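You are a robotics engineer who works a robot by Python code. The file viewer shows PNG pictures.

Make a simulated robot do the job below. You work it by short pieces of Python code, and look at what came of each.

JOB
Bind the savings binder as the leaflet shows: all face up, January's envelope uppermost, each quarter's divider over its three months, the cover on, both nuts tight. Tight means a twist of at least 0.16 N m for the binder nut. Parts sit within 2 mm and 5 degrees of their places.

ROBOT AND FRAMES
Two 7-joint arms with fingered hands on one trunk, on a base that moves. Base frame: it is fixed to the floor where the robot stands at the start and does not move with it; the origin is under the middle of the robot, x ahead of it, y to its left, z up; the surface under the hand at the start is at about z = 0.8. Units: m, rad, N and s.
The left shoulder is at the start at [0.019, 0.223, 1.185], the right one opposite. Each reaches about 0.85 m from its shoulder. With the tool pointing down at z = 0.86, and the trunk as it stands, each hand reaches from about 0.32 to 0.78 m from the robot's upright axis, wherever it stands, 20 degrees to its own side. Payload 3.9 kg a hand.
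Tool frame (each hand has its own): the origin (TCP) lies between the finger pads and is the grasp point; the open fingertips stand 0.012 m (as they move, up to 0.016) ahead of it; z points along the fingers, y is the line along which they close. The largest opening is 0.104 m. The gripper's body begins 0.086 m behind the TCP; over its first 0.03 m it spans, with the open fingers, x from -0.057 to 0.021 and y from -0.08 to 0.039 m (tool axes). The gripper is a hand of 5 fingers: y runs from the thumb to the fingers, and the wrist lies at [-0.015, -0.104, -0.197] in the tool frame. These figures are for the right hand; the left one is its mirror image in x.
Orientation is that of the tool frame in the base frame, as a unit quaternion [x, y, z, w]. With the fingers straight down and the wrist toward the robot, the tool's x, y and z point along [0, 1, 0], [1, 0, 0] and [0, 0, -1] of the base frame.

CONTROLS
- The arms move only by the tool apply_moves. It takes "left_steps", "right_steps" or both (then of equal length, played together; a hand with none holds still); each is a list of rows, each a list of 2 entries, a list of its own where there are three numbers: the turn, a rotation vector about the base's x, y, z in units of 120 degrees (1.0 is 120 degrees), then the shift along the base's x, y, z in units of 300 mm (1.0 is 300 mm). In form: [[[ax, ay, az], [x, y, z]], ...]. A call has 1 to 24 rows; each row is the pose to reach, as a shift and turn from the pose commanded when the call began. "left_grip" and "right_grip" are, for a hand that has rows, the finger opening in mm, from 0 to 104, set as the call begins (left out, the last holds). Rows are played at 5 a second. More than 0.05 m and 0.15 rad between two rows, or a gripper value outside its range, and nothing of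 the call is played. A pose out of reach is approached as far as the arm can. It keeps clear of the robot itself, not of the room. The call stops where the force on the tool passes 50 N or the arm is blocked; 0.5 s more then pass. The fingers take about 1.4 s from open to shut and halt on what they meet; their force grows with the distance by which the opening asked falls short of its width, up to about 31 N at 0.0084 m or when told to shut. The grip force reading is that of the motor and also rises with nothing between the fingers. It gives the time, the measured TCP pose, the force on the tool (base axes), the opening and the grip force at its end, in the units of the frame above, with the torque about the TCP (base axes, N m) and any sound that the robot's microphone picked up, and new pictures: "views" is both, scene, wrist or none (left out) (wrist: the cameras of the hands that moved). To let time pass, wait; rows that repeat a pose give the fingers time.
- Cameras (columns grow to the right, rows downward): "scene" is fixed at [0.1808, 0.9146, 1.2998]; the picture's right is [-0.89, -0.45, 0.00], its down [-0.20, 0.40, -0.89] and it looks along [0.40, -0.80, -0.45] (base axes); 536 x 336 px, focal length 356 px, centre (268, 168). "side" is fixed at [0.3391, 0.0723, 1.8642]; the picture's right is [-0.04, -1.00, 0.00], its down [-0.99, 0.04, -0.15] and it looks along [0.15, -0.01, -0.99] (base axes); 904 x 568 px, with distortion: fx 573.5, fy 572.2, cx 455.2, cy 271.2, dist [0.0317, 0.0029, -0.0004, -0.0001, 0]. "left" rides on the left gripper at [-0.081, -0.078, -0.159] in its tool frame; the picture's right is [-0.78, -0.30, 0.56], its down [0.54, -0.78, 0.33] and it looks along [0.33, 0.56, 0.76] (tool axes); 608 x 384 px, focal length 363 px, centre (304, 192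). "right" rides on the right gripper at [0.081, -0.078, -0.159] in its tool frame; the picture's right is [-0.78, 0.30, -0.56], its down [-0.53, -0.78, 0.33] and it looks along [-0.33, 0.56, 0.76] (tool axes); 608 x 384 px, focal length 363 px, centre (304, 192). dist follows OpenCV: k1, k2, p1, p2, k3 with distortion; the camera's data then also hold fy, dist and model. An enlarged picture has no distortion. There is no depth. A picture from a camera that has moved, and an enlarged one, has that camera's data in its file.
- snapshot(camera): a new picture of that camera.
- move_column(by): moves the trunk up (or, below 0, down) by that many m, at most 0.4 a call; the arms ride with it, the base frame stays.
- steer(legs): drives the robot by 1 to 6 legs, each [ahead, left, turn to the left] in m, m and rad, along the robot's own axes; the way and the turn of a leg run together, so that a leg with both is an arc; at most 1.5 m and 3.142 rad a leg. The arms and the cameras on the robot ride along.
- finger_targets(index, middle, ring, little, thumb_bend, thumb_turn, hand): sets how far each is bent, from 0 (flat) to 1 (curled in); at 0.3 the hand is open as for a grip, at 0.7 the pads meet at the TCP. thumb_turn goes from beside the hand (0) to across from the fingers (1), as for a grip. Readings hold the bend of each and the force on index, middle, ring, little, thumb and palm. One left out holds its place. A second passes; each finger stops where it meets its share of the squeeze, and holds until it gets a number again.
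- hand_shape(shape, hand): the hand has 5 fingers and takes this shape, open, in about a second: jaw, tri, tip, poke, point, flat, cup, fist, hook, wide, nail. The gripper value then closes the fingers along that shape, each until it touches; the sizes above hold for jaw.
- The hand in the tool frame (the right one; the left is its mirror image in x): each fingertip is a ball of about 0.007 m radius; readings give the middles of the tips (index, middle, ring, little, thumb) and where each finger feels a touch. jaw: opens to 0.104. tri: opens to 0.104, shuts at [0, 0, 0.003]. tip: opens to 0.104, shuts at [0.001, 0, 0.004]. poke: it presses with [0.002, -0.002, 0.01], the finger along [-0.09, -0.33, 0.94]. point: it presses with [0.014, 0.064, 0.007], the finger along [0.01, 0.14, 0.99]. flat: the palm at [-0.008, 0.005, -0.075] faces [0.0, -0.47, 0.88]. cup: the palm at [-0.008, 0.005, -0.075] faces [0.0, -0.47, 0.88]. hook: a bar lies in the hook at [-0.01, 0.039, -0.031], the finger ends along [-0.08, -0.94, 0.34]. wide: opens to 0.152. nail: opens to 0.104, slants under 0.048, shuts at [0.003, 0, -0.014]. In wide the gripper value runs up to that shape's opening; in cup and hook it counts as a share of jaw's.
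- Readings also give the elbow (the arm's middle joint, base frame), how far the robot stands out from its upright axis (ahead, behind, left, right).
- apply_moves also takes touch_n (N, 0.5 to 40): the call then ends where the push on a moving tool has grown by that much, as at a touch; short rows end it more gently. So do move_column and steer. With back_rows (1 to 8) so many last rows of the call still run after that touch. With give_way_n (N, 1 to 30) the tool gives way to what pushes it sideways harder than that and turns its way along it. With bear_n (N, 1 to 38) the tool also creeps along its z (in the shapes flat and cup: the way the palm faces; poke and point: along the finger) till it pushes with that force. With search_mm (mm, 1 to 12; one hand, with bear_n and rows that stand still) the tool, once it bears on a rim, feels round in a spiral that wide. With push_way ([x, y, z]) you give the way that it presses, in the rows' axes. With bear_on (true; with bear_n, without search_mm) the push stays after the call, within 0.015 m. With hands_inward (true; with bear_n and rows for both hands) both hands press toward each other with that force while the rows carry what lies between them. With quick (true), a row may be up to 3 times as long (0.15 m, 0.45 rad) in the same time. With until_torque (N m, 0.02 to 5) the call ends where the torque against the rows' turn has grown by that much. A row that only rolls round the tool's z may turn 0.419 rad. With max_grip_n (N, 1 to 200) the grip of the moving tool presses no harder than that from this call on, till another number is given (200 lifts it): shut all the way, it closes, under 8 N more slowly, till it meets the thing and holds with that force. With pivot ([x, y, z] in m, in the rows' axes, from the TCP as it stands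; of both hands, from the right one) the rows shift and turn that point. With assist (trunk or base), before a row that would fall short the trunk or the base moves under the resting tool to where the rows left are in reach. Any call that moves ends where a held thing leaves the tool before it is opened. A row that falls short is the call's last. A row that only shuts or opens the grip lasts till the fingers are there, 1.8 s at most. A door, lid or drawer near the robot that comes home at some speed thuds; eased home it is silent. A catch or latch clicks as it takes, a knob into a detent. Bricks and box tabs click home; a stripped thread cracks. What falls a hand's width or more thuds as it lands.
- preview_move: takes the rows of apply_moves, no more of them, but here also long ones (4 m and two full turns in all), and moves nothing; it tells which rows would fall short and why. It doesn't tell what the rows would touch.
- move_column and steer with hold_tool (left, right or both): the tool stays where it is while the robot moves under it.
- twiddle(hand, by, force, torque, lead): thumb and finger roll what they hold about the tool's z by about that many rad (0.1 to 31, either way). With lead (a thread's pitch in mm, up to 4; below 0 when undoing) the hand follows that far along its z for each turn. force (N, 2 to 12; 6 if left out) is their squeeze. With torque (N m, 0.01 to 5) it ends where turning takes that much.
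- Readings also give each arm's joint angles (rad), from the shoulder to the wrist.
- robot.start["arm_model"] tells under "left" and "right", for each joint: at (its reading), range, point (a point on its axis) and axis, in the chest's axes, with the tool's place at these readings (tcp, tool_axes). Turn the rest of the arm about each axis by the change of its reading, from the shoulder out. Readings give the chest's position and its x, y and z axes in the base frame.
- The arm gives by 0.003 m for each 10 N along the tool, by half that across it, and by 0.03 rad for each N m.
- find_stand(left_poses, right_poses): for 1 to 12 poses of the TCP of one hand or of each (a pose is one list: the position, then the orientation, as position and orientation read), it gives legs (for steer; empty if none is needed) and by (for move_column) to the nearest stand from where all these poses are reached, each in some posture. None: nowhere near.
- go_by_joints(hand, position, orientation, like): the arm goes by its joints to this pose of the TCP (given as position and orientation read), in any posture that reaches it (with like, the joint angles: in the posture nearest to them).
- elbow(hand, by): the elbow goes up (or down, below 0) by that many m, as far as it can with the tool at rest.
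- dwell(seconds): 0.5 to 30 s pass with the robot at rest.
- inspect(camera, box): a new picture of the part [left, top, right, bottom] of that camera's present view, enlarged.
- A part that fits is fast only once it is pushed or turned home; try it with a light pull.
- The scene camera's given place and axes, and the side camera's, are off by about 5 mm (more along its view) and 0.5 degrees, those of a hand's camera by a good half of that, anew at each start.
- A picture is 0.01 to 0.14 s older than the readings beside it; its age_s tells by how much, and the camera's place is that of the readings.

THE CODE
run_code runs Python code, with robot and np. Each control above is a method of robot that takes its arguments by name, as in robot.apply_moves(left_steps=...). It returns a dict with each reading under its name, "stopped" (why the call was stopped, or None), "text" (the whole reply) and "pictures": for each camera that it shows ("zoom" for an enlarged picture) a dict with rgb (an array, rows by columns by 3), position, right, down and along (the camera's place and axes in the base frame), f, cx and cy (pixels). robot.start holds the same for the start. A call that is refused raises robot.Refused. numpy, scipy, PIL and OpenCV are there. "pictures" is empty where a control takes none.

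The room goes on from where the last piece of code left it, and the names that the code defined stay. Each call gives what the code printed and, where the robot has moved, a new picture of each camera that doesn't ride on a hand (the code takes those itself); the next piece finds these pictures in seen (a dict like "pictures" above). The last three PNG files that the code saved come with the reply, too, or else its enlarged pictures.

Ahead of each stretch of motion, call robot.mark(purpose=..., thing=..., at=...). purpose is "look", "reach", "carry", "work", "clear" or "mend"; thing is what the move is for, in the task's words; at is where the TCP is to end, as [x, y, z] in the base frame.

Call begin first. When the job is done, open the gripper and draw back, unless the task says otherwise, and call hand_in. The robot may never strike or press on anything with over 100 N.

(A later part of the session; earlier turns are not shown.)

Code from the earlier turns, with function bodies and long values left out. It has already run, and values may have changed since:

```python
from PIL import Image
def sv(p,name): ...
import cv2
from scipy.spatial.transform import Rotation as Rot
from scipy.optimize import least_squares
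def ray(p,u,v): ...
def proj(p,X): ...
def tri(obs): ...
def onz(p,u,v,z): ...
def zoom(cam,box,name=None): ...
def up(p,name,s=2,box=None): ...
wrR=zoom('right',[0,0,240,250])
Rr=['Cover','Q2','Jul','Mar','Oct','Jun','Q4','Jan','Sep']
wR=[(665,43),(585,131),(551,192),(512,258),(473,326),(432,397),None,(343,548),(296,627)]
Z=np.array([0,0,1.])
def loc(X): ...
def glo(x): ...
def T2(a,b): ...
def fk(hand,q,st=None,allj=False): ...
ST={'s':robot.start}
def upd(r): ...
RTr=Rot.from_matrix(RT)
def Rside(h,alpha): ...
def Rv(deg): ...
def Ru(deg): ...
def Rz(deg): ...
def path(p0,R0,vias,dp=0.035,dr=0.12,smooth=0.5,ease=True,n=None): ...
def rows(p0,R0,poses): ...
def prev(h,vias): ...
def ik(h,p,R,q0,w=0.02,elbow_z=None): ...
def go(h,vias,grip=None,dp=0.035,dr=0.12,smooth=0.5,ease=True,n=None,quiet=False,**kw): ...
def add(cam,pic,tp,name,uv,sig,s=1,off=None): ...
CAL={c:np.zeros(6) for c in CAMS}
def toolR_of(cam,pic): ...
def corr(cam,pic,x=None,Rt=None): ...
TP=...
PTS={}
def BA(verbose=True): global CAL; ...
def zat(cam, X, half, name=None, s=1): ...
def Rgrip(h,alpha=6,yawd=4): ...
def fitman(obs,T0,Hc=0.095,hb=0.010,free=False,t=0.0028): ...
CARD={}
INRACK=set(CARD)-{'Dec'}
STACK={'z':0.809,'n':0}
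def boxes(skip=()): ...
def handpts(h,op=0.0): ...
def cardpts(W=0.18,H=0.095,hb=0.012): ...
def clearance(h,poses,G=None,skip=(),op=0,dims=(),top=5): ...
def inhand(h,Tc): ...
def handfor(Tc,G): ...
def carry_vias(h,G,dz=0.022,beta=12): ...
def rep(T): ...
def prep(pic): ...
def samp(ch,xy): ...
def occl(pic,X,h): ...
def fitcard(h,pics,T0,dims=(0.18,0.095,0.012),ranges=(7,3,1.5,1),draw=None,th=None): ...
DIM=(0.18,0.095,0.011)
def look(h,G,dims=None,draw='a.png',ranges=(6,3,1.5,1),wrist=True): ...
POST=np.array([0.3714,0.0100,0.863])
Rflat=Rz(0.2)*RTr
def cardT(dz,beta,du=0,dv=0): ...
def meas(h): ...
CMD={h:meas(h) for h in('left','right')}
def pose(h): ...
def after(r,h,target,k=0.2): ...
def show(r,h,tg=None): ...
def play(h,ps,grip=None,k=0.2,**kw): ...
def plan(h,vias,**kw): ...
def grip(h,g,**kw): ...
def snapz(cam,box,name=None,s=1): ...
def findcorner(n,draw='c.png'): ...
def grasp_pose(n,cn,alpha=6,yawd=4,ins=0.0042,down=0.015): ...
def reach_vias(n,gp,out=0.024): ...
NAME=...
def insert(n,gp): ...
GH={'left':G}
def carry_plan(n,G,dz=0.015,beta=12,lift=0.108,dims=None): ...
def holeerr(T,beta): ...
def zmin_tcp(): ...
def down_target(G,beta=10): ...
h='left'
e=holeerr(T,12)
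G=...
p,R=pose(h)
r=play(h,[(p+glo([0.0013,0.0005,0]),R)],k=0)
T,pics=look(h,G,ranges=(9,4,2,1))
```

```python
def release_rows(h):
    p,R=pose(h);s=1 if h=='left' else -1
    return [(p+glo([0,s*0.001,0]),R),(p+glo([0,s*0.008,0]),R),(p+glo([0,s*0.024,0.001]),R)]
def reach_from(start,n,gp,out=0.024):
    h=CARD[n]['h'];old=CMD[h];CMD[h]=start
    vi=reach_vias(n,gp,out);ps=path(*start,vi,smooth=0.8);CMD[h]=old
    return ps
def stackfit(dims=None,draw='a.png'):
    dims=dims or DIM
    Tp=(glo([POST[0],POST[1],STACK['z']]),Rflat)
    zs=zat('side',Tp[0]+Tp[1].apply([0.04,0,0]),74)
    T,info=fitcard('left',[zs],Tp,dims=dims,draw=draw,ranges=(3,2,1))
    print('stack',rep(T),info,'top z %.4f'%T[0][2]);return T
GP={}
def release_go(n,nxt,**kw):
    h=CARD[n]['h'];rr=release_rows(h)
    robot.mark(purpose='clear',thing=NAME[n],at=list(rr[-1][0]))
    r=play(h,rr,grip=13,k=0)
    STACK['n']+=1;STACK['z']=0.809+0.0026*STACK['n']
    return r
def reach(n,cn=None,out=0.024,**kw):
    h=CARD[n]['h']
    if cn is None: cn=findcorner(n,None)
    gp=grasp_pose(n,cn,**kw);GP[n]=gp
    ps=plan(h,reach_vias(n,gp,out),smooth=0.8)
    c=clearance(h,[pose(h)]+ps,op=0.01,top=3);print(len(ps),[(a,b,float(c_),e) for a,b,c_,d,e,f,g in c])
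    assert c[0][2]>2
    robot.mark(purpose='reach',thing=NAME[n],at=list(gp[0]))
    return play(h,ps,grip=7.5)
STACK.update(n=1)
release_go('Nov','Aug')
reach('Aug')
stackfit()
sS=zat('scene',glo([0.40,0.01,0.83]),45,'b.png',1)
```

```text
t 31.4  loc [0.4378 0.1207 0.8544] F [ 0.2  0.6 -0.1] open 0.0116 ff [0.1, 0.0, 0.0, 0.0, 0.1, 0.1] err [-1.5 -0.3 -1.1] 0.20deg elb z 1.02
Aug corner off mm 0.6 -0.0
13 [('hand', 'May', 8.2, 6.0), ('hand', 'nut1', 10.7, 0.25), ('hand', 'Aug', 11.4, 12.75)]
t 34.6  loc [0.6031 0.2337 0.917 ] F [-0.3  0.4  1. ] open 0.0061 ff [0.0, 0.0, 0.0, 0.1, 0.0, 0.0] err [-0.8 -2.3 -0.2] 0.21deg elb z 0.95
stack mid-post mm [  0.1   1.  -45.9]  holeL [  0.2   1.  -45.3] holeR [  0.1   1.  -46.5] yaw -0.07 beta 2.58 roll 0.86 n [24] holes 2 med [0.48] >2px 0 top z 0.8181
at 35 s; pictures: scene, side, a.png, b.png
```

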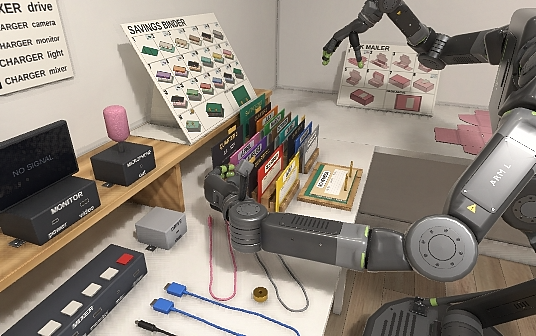

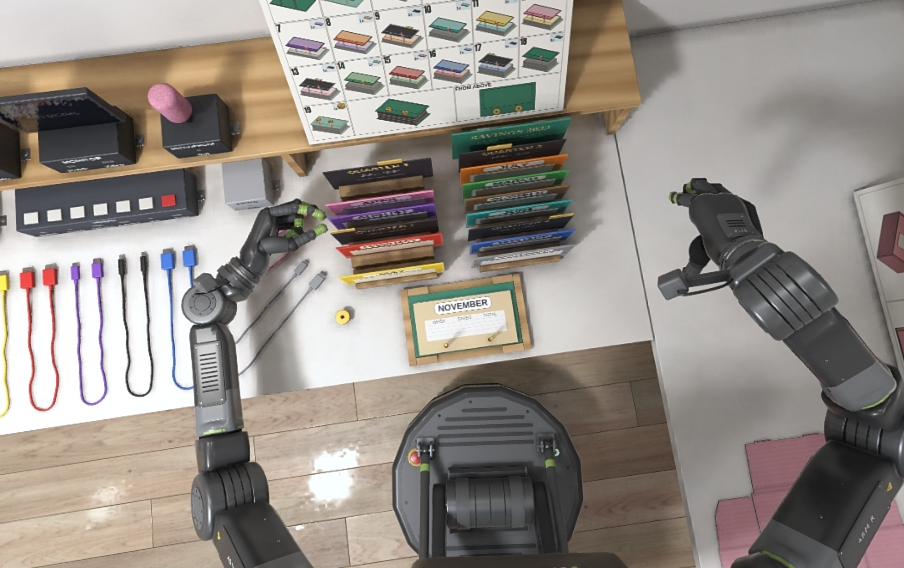

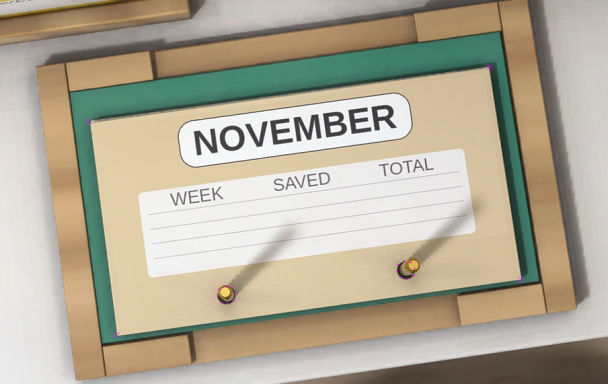

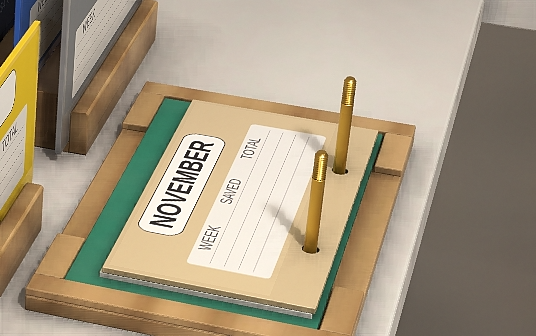

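```python
cn=findcorner('Oct',None);gp=grasp_pose('Oct',cn);GP['Oct']=gp
q0=np.array(ST['s']['right_joint angles'])
for tg in ([0.60,-0.23,0.925],[0.56,-0.27,0.97],[0.52,-0.30,1.0]):
    q1,e,el,wr=ik('right',glo(tg),gp[1],[0.65,0.6,-0.2,1.2,1.6,-1.1,0.1])
    P=[]
    for a in np.linspace(0,1,13):
        p,Rm=fk('right',q0*(1-a)+q1*a,ST['s']);P.append((p,Rot.from_matrix(Rm/np.linalg.norm(Rm,axis=0))))
    print(tg,q1.round(2),e);print(np.array([loc(p) for p,_ in P]).round(2).T)
    print(clearance('right',P,op=0.1,top=3))
```

```text
Oct corner off mm 1.0 -0.2
[0.6, -0.23, 0.925] [ 0.68  0.33 -0.1   0.92  1.79 -1.08 -0.02] 1.3629975718916696e-05
[[ 0.47  0.47  0.47  0.48  0.51  0.56  0.62  0.68  0.71  0.71  0.69  0.65  0.6 ]
 [-0.3  -0.21 -0.15 -0.13 -0.16 -0.24 -0.33 -0.4  -0.43 -0.4  -0.34 -0.28 -0.23]
 [ 1.08  1.09  1.15  1.23  1.31  1.35  1.32  1.24  1.13  1.02  0.94  0.91  0.93]]
[('hand', 'shelf', np.float64(-9.6), 'row', 10.0, 'pt', 0), ('hand', 'brR', np.float64(1.6), 'row', 10.25, 'pt', 5), ('hand', 'Q4', np.float64(23.9), 'row', 11.75, 'pt', 15)]
[0.56, -0.27, 0.97] [ 0.58  0.46 -0.07  1.18  1.83 -1.1   0.17] 1.4903315003679751e-06
[[ 0.47  0.46  0.46  0.46  0.48  0.53  0.59  0.64  0.67  0.68  0.65  0.61  0.56]
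 [-0.3  -0.21 -0.14 -0.13 -0.16 -0.23 -0.32 -0.39 -0.43 -0.41 -0.36 -0.31 -0.27]
 [ 1.08  1.09  1.15  1.23  1.3   1.35  1.33  1.26  1.16  1.06  0.98  0.96  0.97]]
[('hand', 'shelf', np.float64(42.4), 'row', 10.5, 'pt', 5), ('hand', 'brR', np.float64(52.9), 'row', 10.5, 'pt', 5), ('hand', 'Mar', np.float64(73.2), 'row', 11.75, 'pt', 5)]
[0.52, -0.3, 1.0] [ 0.48  0.57  0.    1.35  1.87 -1.12  0.27] 7.922478781369827e-06
[[ 0.47  0.46  0.45  0.45  0.47  0.51  0.57  0.62  0.65  0.65  0.62  0.58  0.52]
 [-0.3  -0.21 -0.15 -0.13 -0.16 -0.24 -0.33 -0.4  -0.43 -0.42 -0.38 -0.33 -0.3 ]
 [ 1.08  1.09  1.14  1.23  1.31  1.35  1.34  1.27  1.17  1.08  1.01  0.98  1.  ]]
[('hand', 'shelf', np.float64(90.7), 'row', 10.5, 'pt', 5), ('hand', 'brR', np.float64(102.0), 'row', 10.75, 'pt', 5), ('hand', 'Oct', np.float64(117.8), 'row', 11.75, 'pt', 5)]
at 35 s; pictures: 097_zoom.png
```

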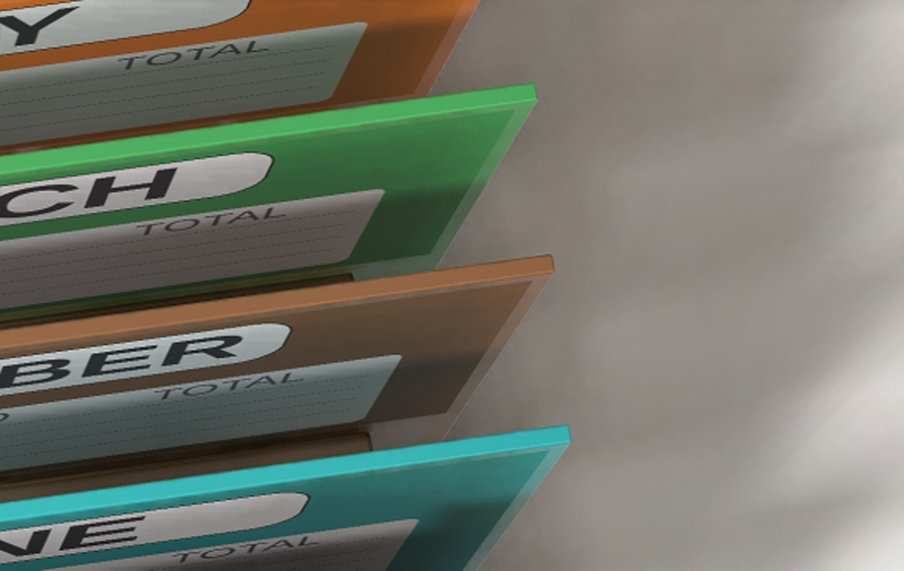

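```python
robot.mark(purpose='reach',thing=NAME['Oct'],at=list(gp[0]))
upd(robot.hand_shape(shape='tri',hand='right'))
tg=glo([0.53,-0.29,0.99])
q1,e,el,wr=ik('right',tg,gp[1],[0.65,0.6,-0.2,1.2,1.6,-1.1,0.1])
try:
    r=upd(robot.go_by_joints(hand='right',position=list(map(float,tg)),orientation=list(map(float,gp[1].as_quat())),like=list(map(float,q1))))
    show(r,'right',(tg,gp[1]));print(r['right_joint angles']);after(r,'right',(tg,gp[1]),0.3)
    g=loc(gp[0]);pre=g+[0,-0.024,0]
    ps=plan('right',[(glo(pre+[-0.005,-0.025,0.008]),gp[1]),(glo(pre),gp[1],0.02)])
    print(clearance('right',[pose('right')]+ps,op=0.05,top=3))
    r=play('right',ps,grip=7.5);print(r['right_joint angles'],r['right_fingertips'])
    S2=r
    zr1=zoom('side',[555,165,645,235],'a.png')
    wr1=zoom('right',[0,195,380,384]);up(wr1,'b.png');TP[('right',1)]=meas('right')[1]
    p,R=pose('right');print([proj(corr('side',zr1),p+R.apply(t)).round(0) for t in r['right_fingertips']])
except robot.Refused as ex: print('refused',ex)
```

```text
t 42.1  loc [ 0.5314 -0.2915  0.9886] F [ 0.   0.1 -1.3] open 0.1021 ff [0.1, 0.0, 0.0, 0.0, 0.0, 0.0] err [ 1.4 -1.5 -1.4] 0.30deg elb z 1.01
[0.639, 0.871, -0.606, 1.309, 2.485, -0.796, -0.023]
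[('hand', 'Jun', np.float64(8.3), 'row', 5.75, 'pt', 15), ('hand', 'Mar', np.float64(11.4), 'row', 5.75, 'pt', 0), ('hand', 'Q4', np.float64(13.9), 'row', 5.75, 'pt', 15)]
t 44.7  loc [ 0.6063 -0.2132  0.9188] F [0.6 0.9 0.1] open 0.0067 ff [0.0, 0.1, 0.0, 0.1, 0.0, 0.1] err [0.7 0.9 1.6] 0.22deg elb z 0.98
[0.768, 0.503, -0.627, 0.913, 2.339, -0.836, -0.166] [[0.0089, 0.011, 0.0034], [-0.0082, 0.0109, 0.0038], [-0.025, -0.007, -0.0558], [-0.0373, -0.0084, -0.0612], [-0.0002, -0.0116, 0.0039]]
[array([278., 112.]), array([268., 137.]), array([550., 214.]), array([567., 234.]), array([282., 229.])]
at 45 s; pictures: scene, side, a.png, b.png
```

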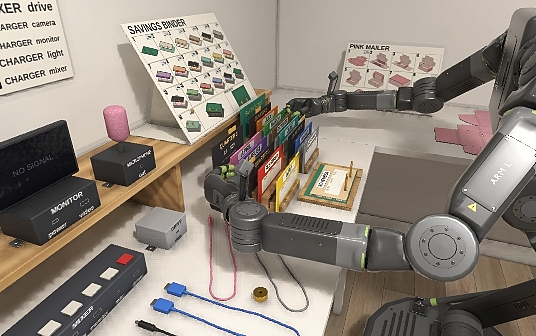

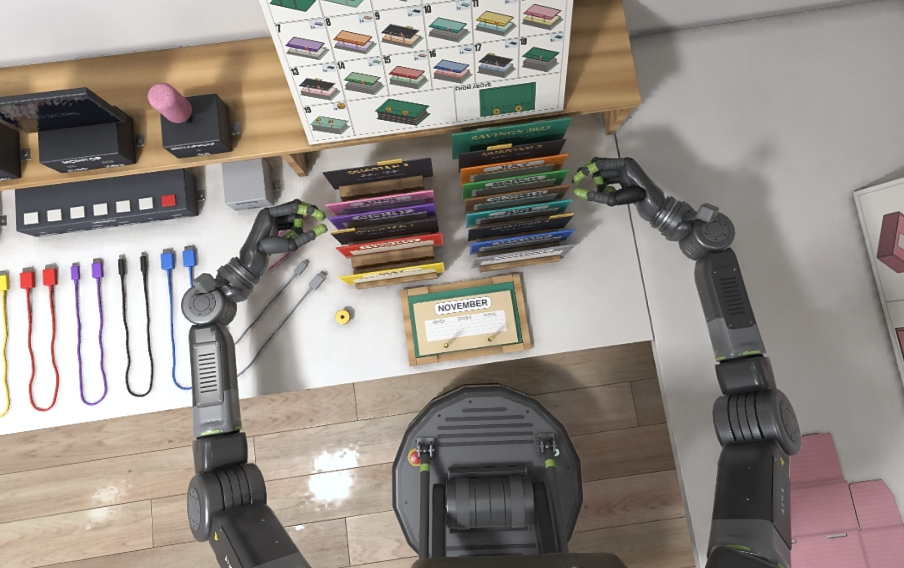

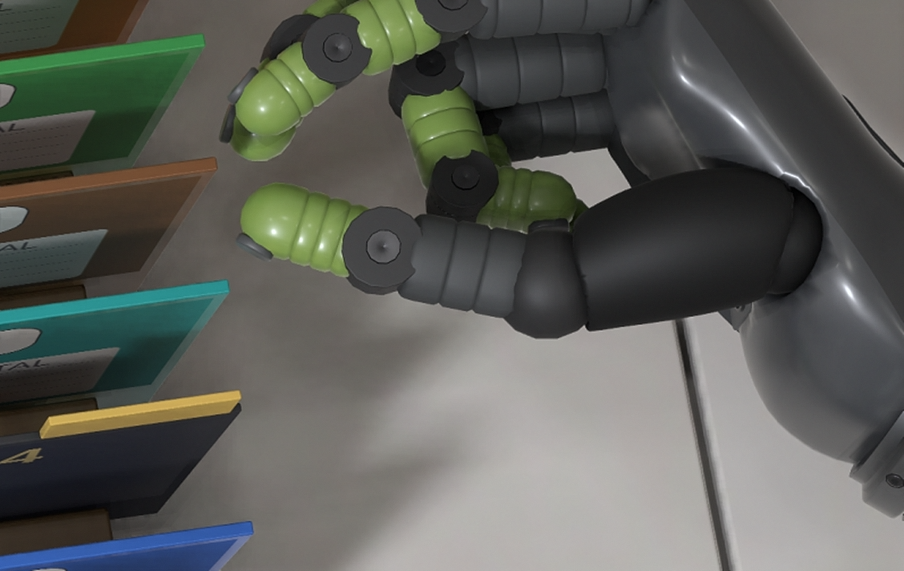

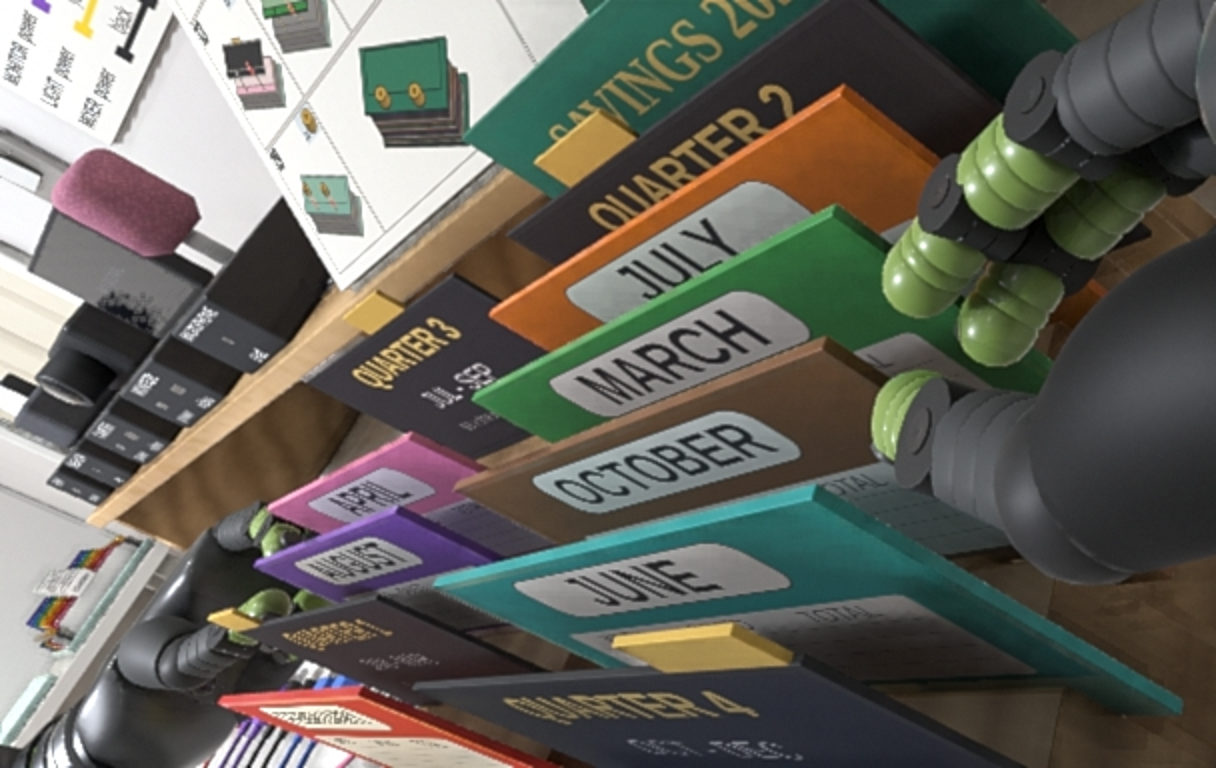

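```python
ob=[(wr1,TP[('right',1)],PTS[n],(np.array(uv)+.5)/2-.5,1.0) for n,uv in dict(JulTR=(842,85),MarTR=(835,205),OctTR=(826,337),JunTR=(815,486),JulTL=(492,309),MarTL=(473,397),OctTL=(455,484),JunTL=(435,577),CoverTL=(466,135),Q2TL=(507,235),AprTR=(412,432),AugTR=(400,506),AprTL=(268,507),AugTL=(255,562)).items()]
ob+=[(wrR,TP[('right',0)],PTS[n+'TR'],(np.array(wR[i])+.5)/2-.5,1.5) for i,n in enumerate(Rr) if wR[i]]
pm,Rm=meas('right')
ob+=[(wr1,Rm,pm+Rm.apply(S2['right_fingertips'][i]),np.array(uv)/2,1.5) for i,uv in((0,(922,277)),(1,(997,326)))]
def f(x): return np.concatenate([(proj(corr('right',pic,x,Rt),X)-uv)/s for pic,Rt,X,uv,s in ob]+[x/np.array([.0025]*3+[.004]*3)])
s=least_squares(f,CAL['right'],loss='soft_l1',x_scale=1e-3);print(s.x*1e3,np.sqrt(np.mean(s.fun**2)),s.fun.round(1));CAL['right']=s.x
CMD['right']=(CMD['right'][0]+glo([0.0013,0.0012,0.0005]),CMD['right'][1])
r=insert('Oct',gp)
za=zat('side',gp[0],40)
r=grip('right',0);print(r['right_touch'])
zb=zat('side',gp[0],40)
def pair(a,b,name): Image.fromarray(np.concatenate([cv2.resize(np.asarray(x['rgb']).astype(np.uint8),(500,316),interpolation=cv2.INTER_AREA) for x in(a,b)],1)).save(name)
pair(za,zb,'a.png')
```

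```text
[-2.4691 -2.6894 -1.1784  0.5966 -1.0799 -8.7122] 1.2821572028250814 [ 1.1 -0.7  1.  -0.6  0.7 -0.   0.2  0.6 -0.6  0.1  0.3 -2.2 -0.7 -0.3 -1.1  2.1 -0.2 -0.9  0.  -1.6  1.9 -3.4 -1.8  0.6  4.  -3.9  1.7  0.2 -0.3  1.4  0.2
  0.5 -0.5  0.9 -0.5  0.8 -0.8  0.8 -1.   0.8 -1.   0.5 -0.9  0.6 -0.2 -0.  -0.3  0.4 -1.  -1.1 -0.5  0.1 -0.3 -2.2]
t 45.8  loc [ 0.6036 -0.1909  0.9168] F [-0.4 -0.3  0. ] open 0.0068 ff [0.0, 0.8, 0.0, 0.0, 0.1, 0.1] err [-2.  -0.8 -0.4] 0.25deg elb z 0.97
t 47.0  loc [ 0.6039 -0.1905  0.917 ] F [-0.6  1.  -0.1] open 0.0001 ff [15.3, 13.9, 0.1, 0.1, 29.0, 0.1] err [-1.3 -0.2 -0.1] 0.19deg elb z 0.97
[[0.0085, 0.002, 0.0032], [-0.0082, 0.002, 0.0034], None, None, [0.0016, -0.0013, 0.0032]]
at 47 s; pictures: scene, side, a.png
```

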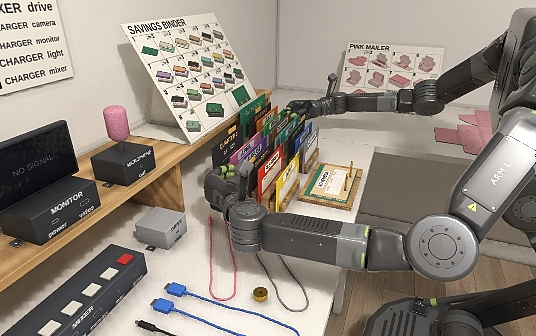

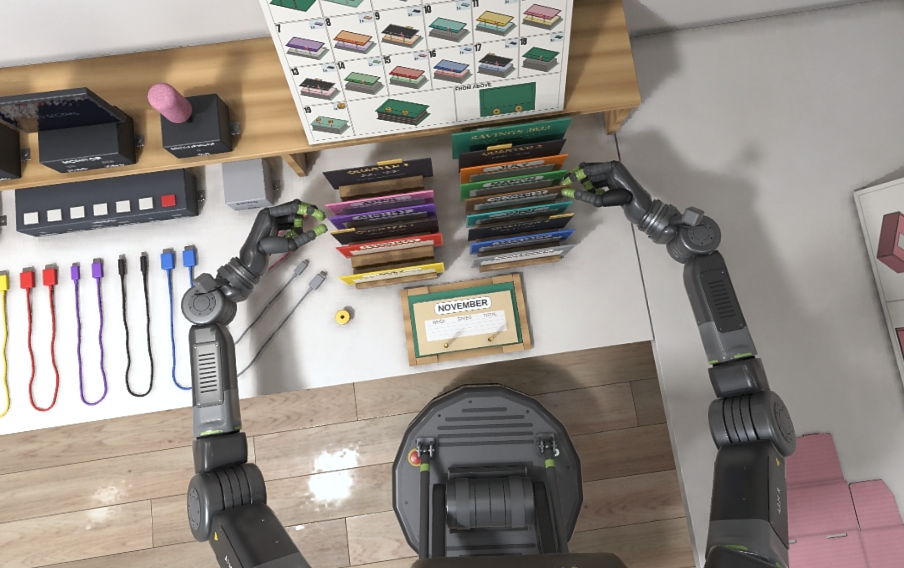

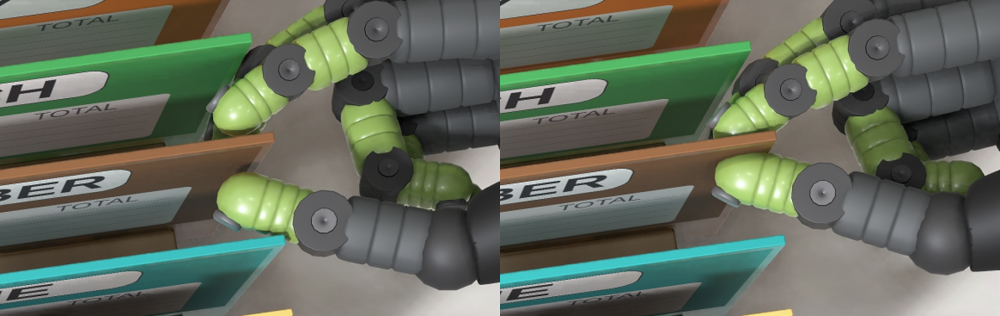

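```python
Mx=np.diag([-1.,1,1]);Mb=np.diag([1.,-1,1])
def mirrorG(G): return (Mx@G[0],Rot.from_matrix(Mx@G[1].as_matrix()@Mb))
GH['right']=mirrorG(GH['left'])
def carry(n,dz=0.014,beta=12,dims=None,G=None,draw='a.png',**kw):
    h=CARD[n]['h'];G=G or GH[h]
    ps,cl=carry_plan(n,G,dz=dz,beta=beta,dims=dims,**kw)
    assert cl>4
    robot.mark(purpose='carry',thing=NAME[n],at=list(handfor(cardT(down_target(G,beta),beta),G)[0]))
    r=play(h,ps);INRACK.discard(n)
    T,pics=look(h,G,dims=dims,draw=draw);return T
T=carry('Oct');print(ST['s']['right_fingertips'][:2],ST['s']['right_joint angles'])
```

```text
19 [('hand', 'Mar', -1.3, 0.0), ('hand', 'Jun', 5.5, 0.25), ('card', 'Q4', 11.6, 6.75), ('card', 'postR', 12.0, 18.75)] [('card', 'Q4', 11.6, 2.75), ('card', 'postR', 12.0, 14.75), ('card', 'postL', 12.1, 14.75)]
t 51.5  loc [ 0.4351 -0.0785  0.8888] F [ 0.2 -0.  -0.4] open 0.0001 ff [14.6, 15.4, 0.0, 0.1, 29.7, 0.0] err [-2.9 -2.5 -0.5] 0.24deg elb z 1.09
mid-post mm [-1.6 -0.4 13.1]  holeL [-1.1 -0.4 13.3] holeR [-2.2 -0.4 12.9] yaw -0.85 beta 9.50 roll 0.29 n [22, 12] holes 2 med [0.27, 0.45] >2px 0
[[0.0089, 0.0061, 0.0042], [-0.0083, 0.0058, 0.0042]] [1.19, 0.782, -1.552, 1.644, 2.026, -0.784, 1.796]
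at 51 s; pictures: scene, side, a.png
```

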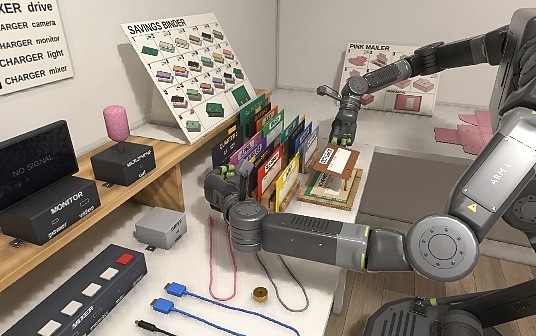

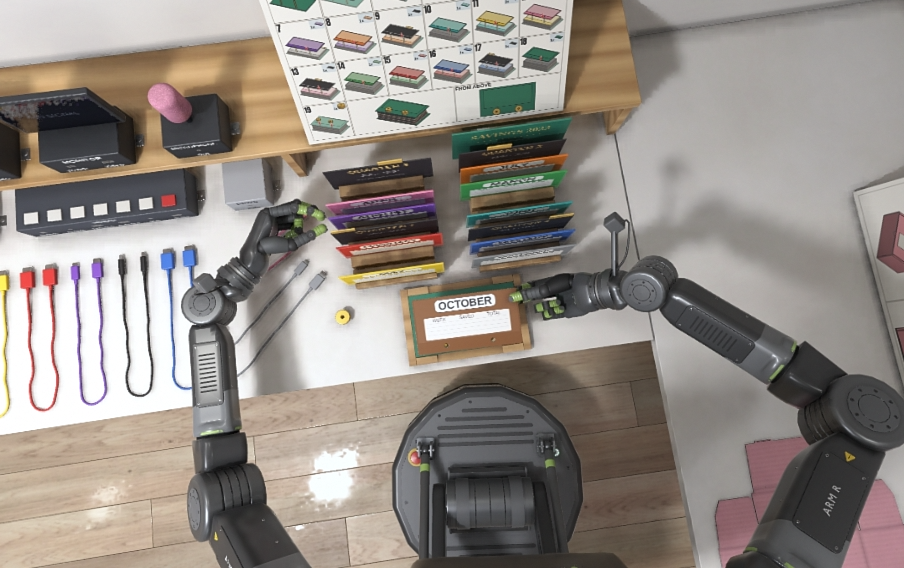

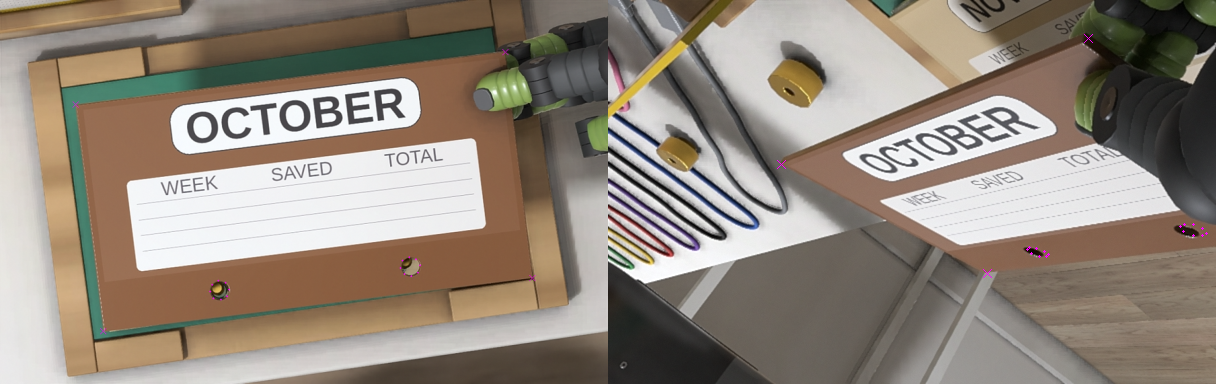

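```python
def look(h,G,dims=None,draw='a.png',ranges=(6,3,1.5,1),verbose=True):
    dims=dims or DIM
    p,R=pose(h);Tp=(p+R.apply(G[0]),R*G[1]);c=Tp[0]+Tp[1].apply([dims[1]/2-dims[2],0,0])
    pics=[zat('side',c,74 if dims[0]<0.19 else 80),snapz(h,[270,220,530,384] if h=='left' else [78,220,338,384])]
    if h=='right': pics.append(zat('scene',c,42))
    T,info=fitcard(h,pics,Tp,dims=dims,draw=draw,ranges=ranges)
    if draw:
        im=Image.open(draw);im.resize((int(im.width*0.75),int(im.height*0.75)),Image.LANCZOS).save(draw)
    if verbose:print(rep(T),info)
    return T,pics
def betaof(T): return -(RTr.inv()*T[1]).as_euler('ZYX',degrees=True)[1]
BIAS=0.0004
def holeerr(T,beta):
    Tt=cardT(0,beta,BIAS);return max(np.linalg.norm((T[0]+T[1].apply([0,b,0])-Tt[0]-Tt[1].apply([0,b,0]))[:2]) for b in(0.04,-0.04))
def holez(T): return [float((T[0]+T[1].apply([0,b,0]))[2]-POST[2]) for b in(0.04,-0.04)]
def thread(n,T,beta=None,dims=None,dz0=0.0055):
    h=CARD[n]['h'];G=inhand(h,T)
    if dims is None: GH[h]=G
    b=beta or float(np.clip(betaof(T),9,13))
    for it in range(3):
        z=np.mean(holez(T));e=holeerr(T,b)
        if e<0.0012 and z<0.0095: break
        G=inhand(h,T);ps=[handfor(cardT(dz0,b,BIAS),G)]
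        if z>0.010: ps=[handfor(cardT(dz0+0.003,b,BIAS),G)]+ps
        play(h,ps,k=0);T,pics=look(h,G,dims,'a.png')
        b=float(np.clip(betaof(T),b-1.5,b+1.5))
    else:
        if holeerr(T,b)>0.0012: print('NOT ALIGNED');return T,False
    G=inhand(h,T);dz=down_target(G,b);z=min(np.mean(holez(T)),dz0)
    lv=[z-0.0015,0.0]+([-0.005,(dz-0.005)/2,dz] if dz<-0.012 else [dz/2,dz] if dz<-0.004 else [dz])
    play(h,[handfor(cardT(a,b,BIAS),G) for a in lv],k=0,touch_n=6)
    T,pics=look(h,G,dims,'a.png',ranges=(9,4,2,1))
    ok=max(holez(T))<dz+0.005 and max(holez(T))<-0.001
    print('target dz %.1f'%(dz*1e3),'OK' if ok else 'CHECK')
    return T,ok
T,ok=thread('Oct',T)
```

```text
t 52.2  loc [ 0.4399 -0.0749  0.8816] F [ 0.3 -0.   0.8] open 0.0001 ff [14.2, 15.6, 0.0, 0.0, 29.5, 0.1] err [-0.8  0.  -0.5] 0.35deg elb z 1.08
mid-post mm [0.9 0.4 5.3]  holeL [0.5 0.4 5.8] holeR [1.4 0.4 4.8] yaw 0.53 beta 9.51 roll 0.69 n [22, 12, 18] holes 2 med [1.73, 0.9, 1.05] >2px 13
t 53.8  loc [ 0.4378 -0.0758  0.8577] F [ 0.8  0.6 -0.2] open 0.0001 ff [15.0, 15.0, 0.1, 0.0, 29.8, 0.0] err [-1.4 -0.1 -0.2] 0.25deg elb z 1.07
mid-post mm [ -0.7   0.3 -20.3]  holeL [ -0.5   0.3 -21. ] holeR [ -0.9   0.3 -19.6] yaw -0.15 beta 11.13 roll -1.02 n [22, 8, 18] holes 2 med [1.19, 0.36, 0.74] >2px 10
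target dz -20.0 OK
at 54 s; pictures: scene, side, a.png
```

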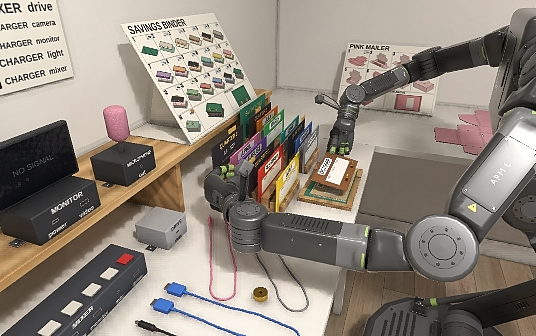

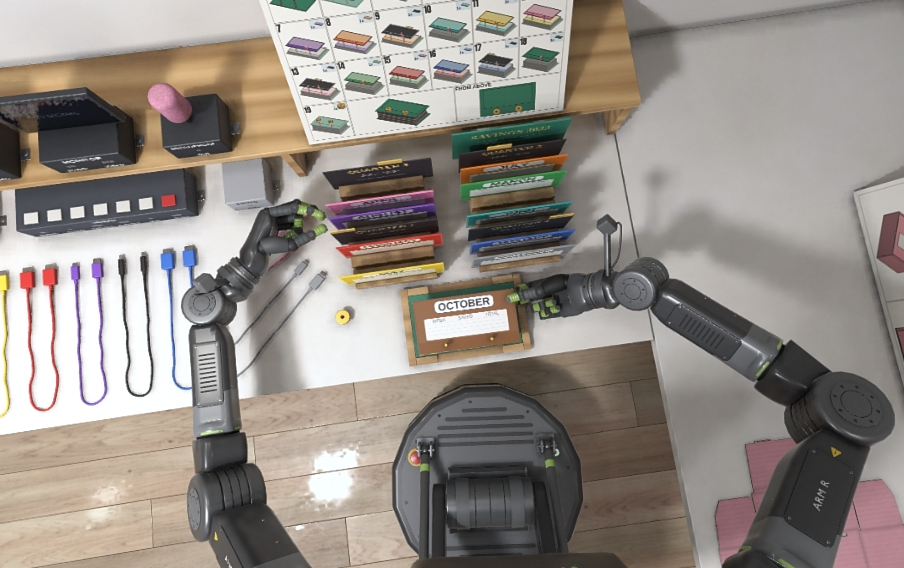

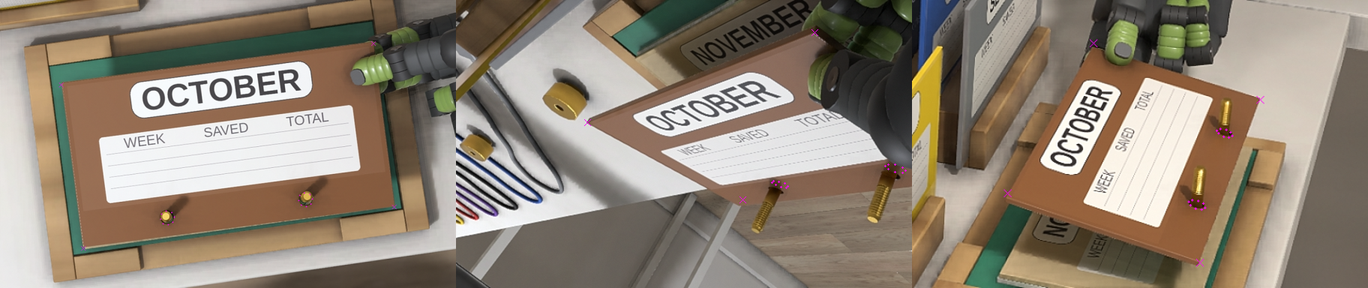

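```python
import inspect as _i
_fit0=fitcard
def fitcard(h,pics,T0,dims=(0.18,0.095,0.012),ranges=(7,3,1.5,1),draw=None,th=None):
    if len(pics)==1: return _fit0(h,pics,T0,dims,ranges,draw,th)
    T,info=_fit0(h,pics,T0,dims,ranges,draw,th)
    T1,info1=_fit0(h,pics[:1],T,dims,(2,1),None,th)
    # keep height and tilt of the joint fit, take the holes' lines of sight from the overhead fit
    hs=[]
    for b in(0.04,-0.04):
        X=T[0]+T[1].apply([0,b,0]);X1=T1[0]+T1[1].apply([0,b,0]);o=pics[0]['position']
        hs.append((X,o+(X1-o)*(X[2]-o[2])/(X1[2]-o[2])))
    d0=hs[0][0]-hs[1][0];d1=hs[0][1]-hs[1][1]
    dy=np.arctan2(d1[1],d1[0])-np.arctan2(d0[1],d0[0])
    return ((hs[0][1]+hs[1][1])/2,Rot.from_rotvec(Z*dy)*T[1]),info+' | side '+info1
def pinch(n,name='b.png'):
    h=CARD[n]['h'];gp=GP[n]
    robot.mark(purpose='reach',thing=NAME[n],at=list(gp[0]))
    insert(n,gp);za=zat('side',gp[0],40)
    r=grip(h,0);zb=zat('side',gp[0],40);pair(za,zb,name)
    ff=r[h+'_finger forces'];ok=ff[0]>8 and ff[1]>6 and ff[4]>18
    print('pinch',r.get(h+'_touch'),ok);return ok
def stackpic(name='a.png'):
    a=zat('side',glo([0.41,0.01,STACK['z']]),74);b=zat('scene',glo([0.40,0.01,0.835]),45);pair(a,b,name)
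release_go('Oct','Q4')
reach('Q4');stackpic()
ok=pinch('Q4')
```

```text
t 54.9  loc [ 0.4395 -0.1015  0.8572] F [-0.  -1.3  0.9] open 0.0109 ff [0.0, 0.1, 0.1, 0.0, 0.0, 0.1] err [ 0.2 -1.8 -1.7] 0.25deg elb z 1.08
Q4 corner off mm -1.4 -0.2
13 [('hand', 'Q4', 10.8, 12.75), ('hand', 'Jan', 11.0, 12.75), ('hand', 'Jun', 13.5, 12.75)]
t 58.0  loc [ 0.553  -0.2157  0.9018] F [ 0.6  0.2 -0.2] open 0.0066 ff [0.0, 0.0, 0.0, 0.0, 0.0, 0.1] err [-2.1 -1.6  0.9] 0.20deg elb z 0.96
t 59.1  loc [ 0.5547 -0.1914  0.9002] F [-0.4 -1.1  0. ] open 0.0066 ff [0.0, 0.4, 0.0, 0.0, 0.1, 0.0] err [-0.4 -1.3 -0.7] 0.27deg elb z 0.96
t 60.5  loc [ 0.5548 -0.1909  0.9   ] F [0.1 0.3 0.7] open 0.0003 ff [14.4, 13.9, 0.0, 0.0, 28.1, 0.0] err [-0.3 -0.6 -0.8] 0.22deg elb z 0.96
pinch [[0.0077, 0.0008, 0.004], [-0.0076, 0.0007, 0.0035], None, None, [0.0003, -0.0011, 0.0013]] True
at 60 s; pictures: scene, side, a.png, b.png
```

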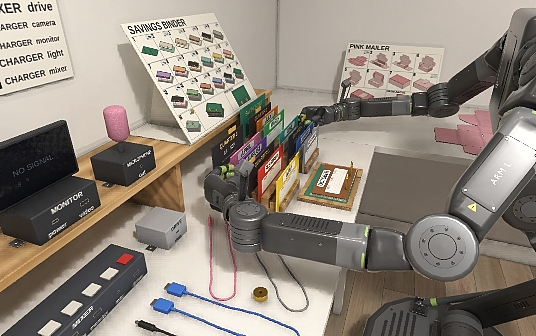

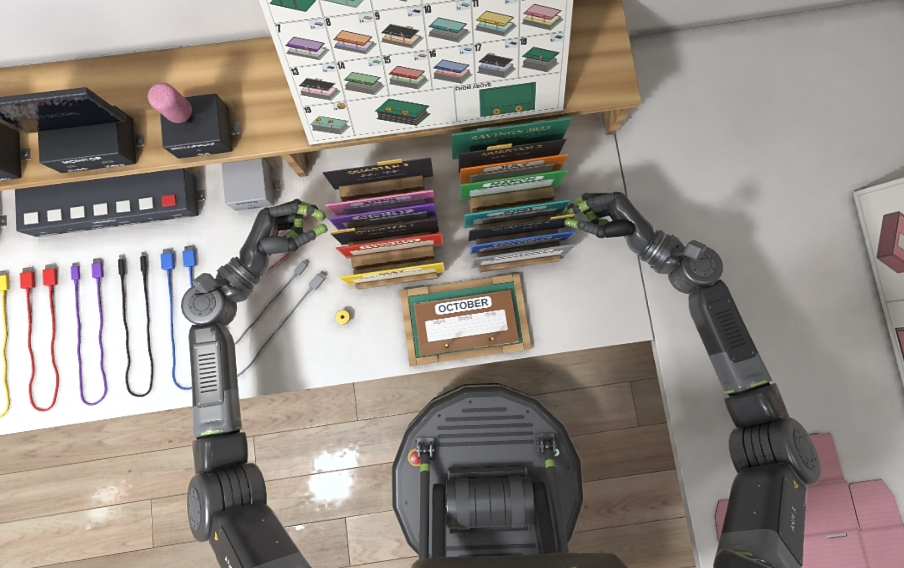

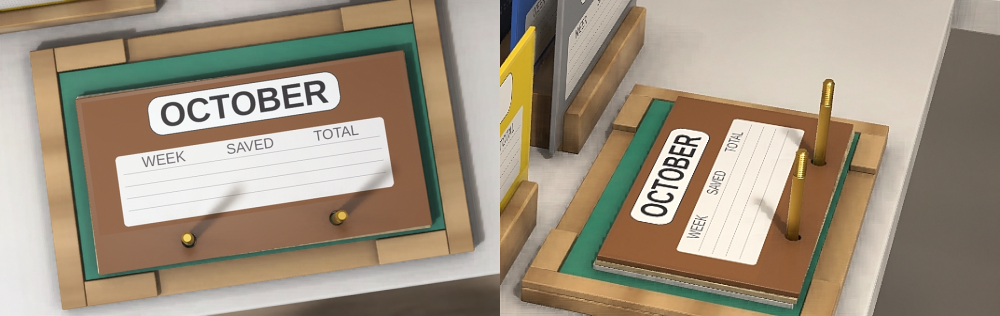

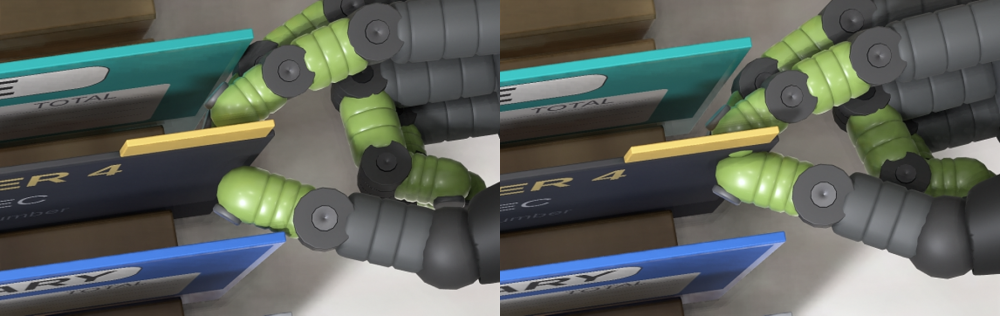

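```python
T=carry('Q4',dz=0.013,beta=13)
T,ok=thread('Q4',T)
```

```text
18 [('hand', 'Jun', -0.0, 0.75), ('hand', 'Jan', 4.8, 0.0), ('card', 'postR', 11.0, 17.75), ('card', 'postL', 11.2, 17.75)] [('card', 'postR', 11.0, 13.75), ('card', 'postL', 11.2, 13.75), ('card', 'Jan', 13.6, 1.5)]
t 64.5  loc [ 0.4387 -0.0766  0.8935] F [-0.1 -0.1 -0.4] open 0.0003 ff [14.9, 13.9, 0.1, 0.1, 28.4, 0.0] err [-0.7 -1.8 -0.3] 0.06deg elb z 1.10
mid-post mm [-1.  -1.9 17.4]  holeL [-1.5 -1.9 18.1] holeR [-0.5 -1.9 16.7] yaw 0.48 beta 15.67 roll 1.03 n [23, 14, 17] holes 2 med [0.98, 0.42, 0.66] >2px 19 | side n [22] holes 2 med [0.34] >2px 2
t 65.2  loc [ 0.4407 -0.0737  0.8801] F [ 1.  -0.4  0.2] open 0.0003 ff [15.6, 13.0, 0.0, 0.0, 28.9, 0.1] err [ 0.7  0.  -0. ] 0.38deg elb z 1.10
mid-post mm [-1.   1.7  6.1]  holeL [-2.   1.7  6.9] holeR [0.1 1.7 5.4] yaw 1.28 beta 11.75 roll 1.12 n [21, 14, 17] holes 2 med [2.97, 0.33, 1.18] >2px 19 | side n [23] holes 2 med [0.51] >2px 6
t 65.8  loc [ 0.4398 -0.0749  0.8812] F [ 0.2 -0.7  0.1] open 0.0003 ff [15.4, 13.1, 0.1, 0.0, 28.7, 0.1] err [ 0.7  1.9 -0. ] 0.18deg elb z 1.11
mid-post mm [1.7 2.9 5.4]  holeL [2.5 2.9 4.9] holeR [0.9 2.9 6. ] yaw -0.97 beta 11.76 roll -0.81 n [22, 14, 16] holes 2 med [2.04, 1.39, 0.51] >2px 17 | side n [24] holes 2 med [0.45] >2px 5
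t 66.4  loc [ 0.4387 -0.076   0.8803] F [-0.2 -0.7  0.9] open 0.0003 ff [15.5, 12.9, 0.0, 0.0, 28.7, 0.1] err [-0.8  2.3  0.2] 0.45deg elb z 1.10
mid-post mm [ 1.2 -1.5  5.5]  holeL [ 1.2 -1.5  6.2] holeR [ 1.3 -1.5  4.7] yaw -0.16 beta 11.34 roll 1.07 n [22, 13, 18] holes 2 med [1.98, 0.68, 1.07] >2px 16 | side n [21] holes 2 med [0.23] >2px 3
NOT ALIGNED
at 66 s; pictures: scene, side, a.png
```

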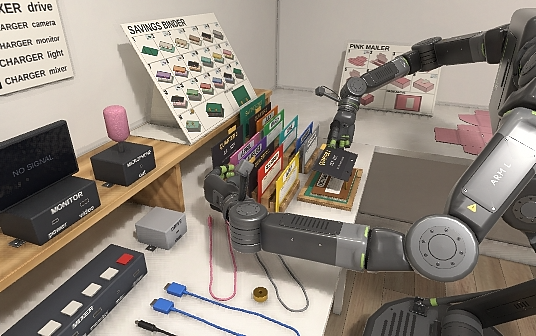

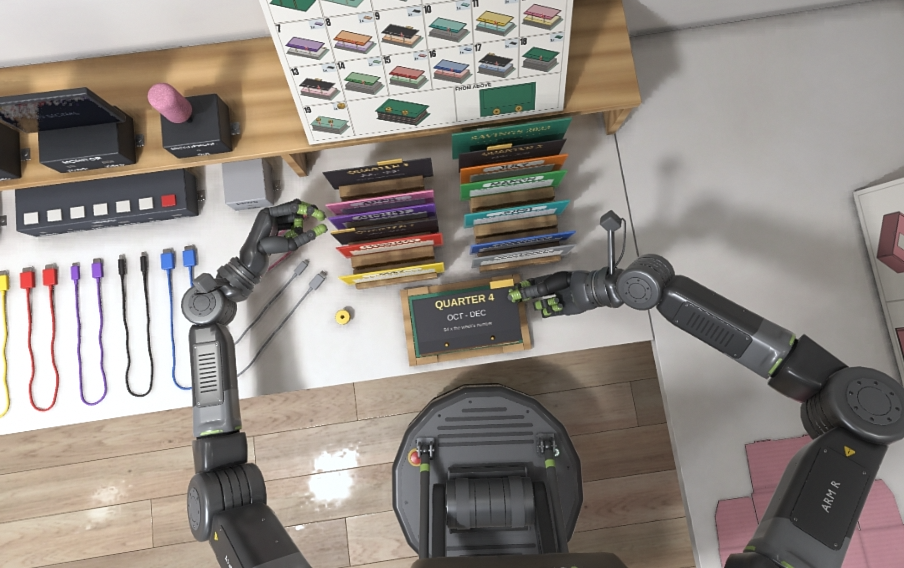

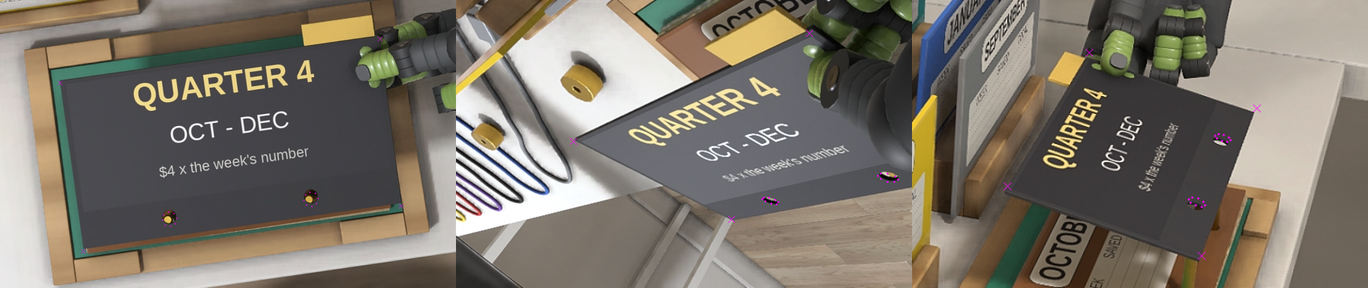

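```python
h='right';G=inhand(h,T)
zh=zat('side',glo(POST),40)
im=np.ascontiguousarray(np.asarray(zh['rgb']).astype(np.uint8))
for b in(0.04,-0.04):
    an=np.linspace(0,2*np.pi,12,endpoint=False)
    for xy in proj(zh,T[0]+T[1].apply(np.stack([0.004*np.cos(an),b+0.004*np.sin(an),0*an],1))): cv2.circle(im,tuple(int(round(a)) for a in xy),1,(255,0,255),-1)
Image.fromarray(im[150:420]).save('b.png')
for k in range(2): T2_,pics=look(h,G,draw=None)
T1,info=_fit0(h,pics[:1],T,DIM,(3,2,1),'c.png');print(rep(T1),info)
Tw,info=_fit0(h,pics[:2],T,DIM,(3,2,1));print(rep(Tw),info)
Ts,info=_fit0(h,[pics[0],pics[2]],T,DIM,(3,2,1));print(rep(Ts),info)
sv(pics[0],'a.png')
print(ST['s']['right_fingertips'],ST['s']['robot x, y, heading'],ST['s']['chest position'])
```

```text
mid-post mm [ 1.3 -1.5  5.5]  holeL [ 1.2 -1.6  6.2] holeR [ 1.5 -1.5  4.7] yaw -0.05 beta 11.26 roll 1.08 n [22, 13, 18] holes 2 med [1.91, 0.6, 0.95] >2px 16 | side n [21] holes 2 med [0.34] >2px 2
mid-post mm [ 1.3 -1.5  5.4]  holeL [ 1.2 -1.5  6.2] holeR [ 1.3 -1.5  4.7] yaw -0.11 beta 11.31 roll 1.07 n [22, 13, 18] holes 2 med [1.87, 0.62, 1.01] >2px 16 | side n [23] holes 2 med [0.3] >2px 3
mid-post mm [ 1.3 -1.5  6.5]  holeL [ 1.2 -1.5  7. ] holeR [ 1.4 -1.5  6. ] yaw 0.01 beta 11.56 roll 0.73 n [21] holes 2 med [0.37] >2px 2
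mid-post mm [ 1.3 -1.5  6.7]  holeL [ 1.2 -1.5  7.2] holeR [ 1.5 -1.5  6.2] yaw 0.09 beta 12.30 roll 0.72 n [22, 14] holes 2 med [0.34, 0.84] >2px 6
mid-post mm [ 1.4 -1.5  3.8]  holeL [ 1.2 -1.5  4.8] holeR [ 1.6 -1.5  2.7] yaw 0.01 beta 10.72 roll 1.52 n [21, 17] holes 2 med [0.32, 0.82] >2px 2
[[0.0079, 0.0045, 0.0039], [-0.0089, 0.0045, 0.0033], [-0.0252, -0.0044, -0.0653], [-0.0369, -0.0064, -0.0707], [0.0002, -0.0051, 0.0024]] [-0.002, 0.0002, 0.004] [-0.0188, 0.0004, 1.1843]
at 66 s; pictures: b.png, c.png, a.png
```

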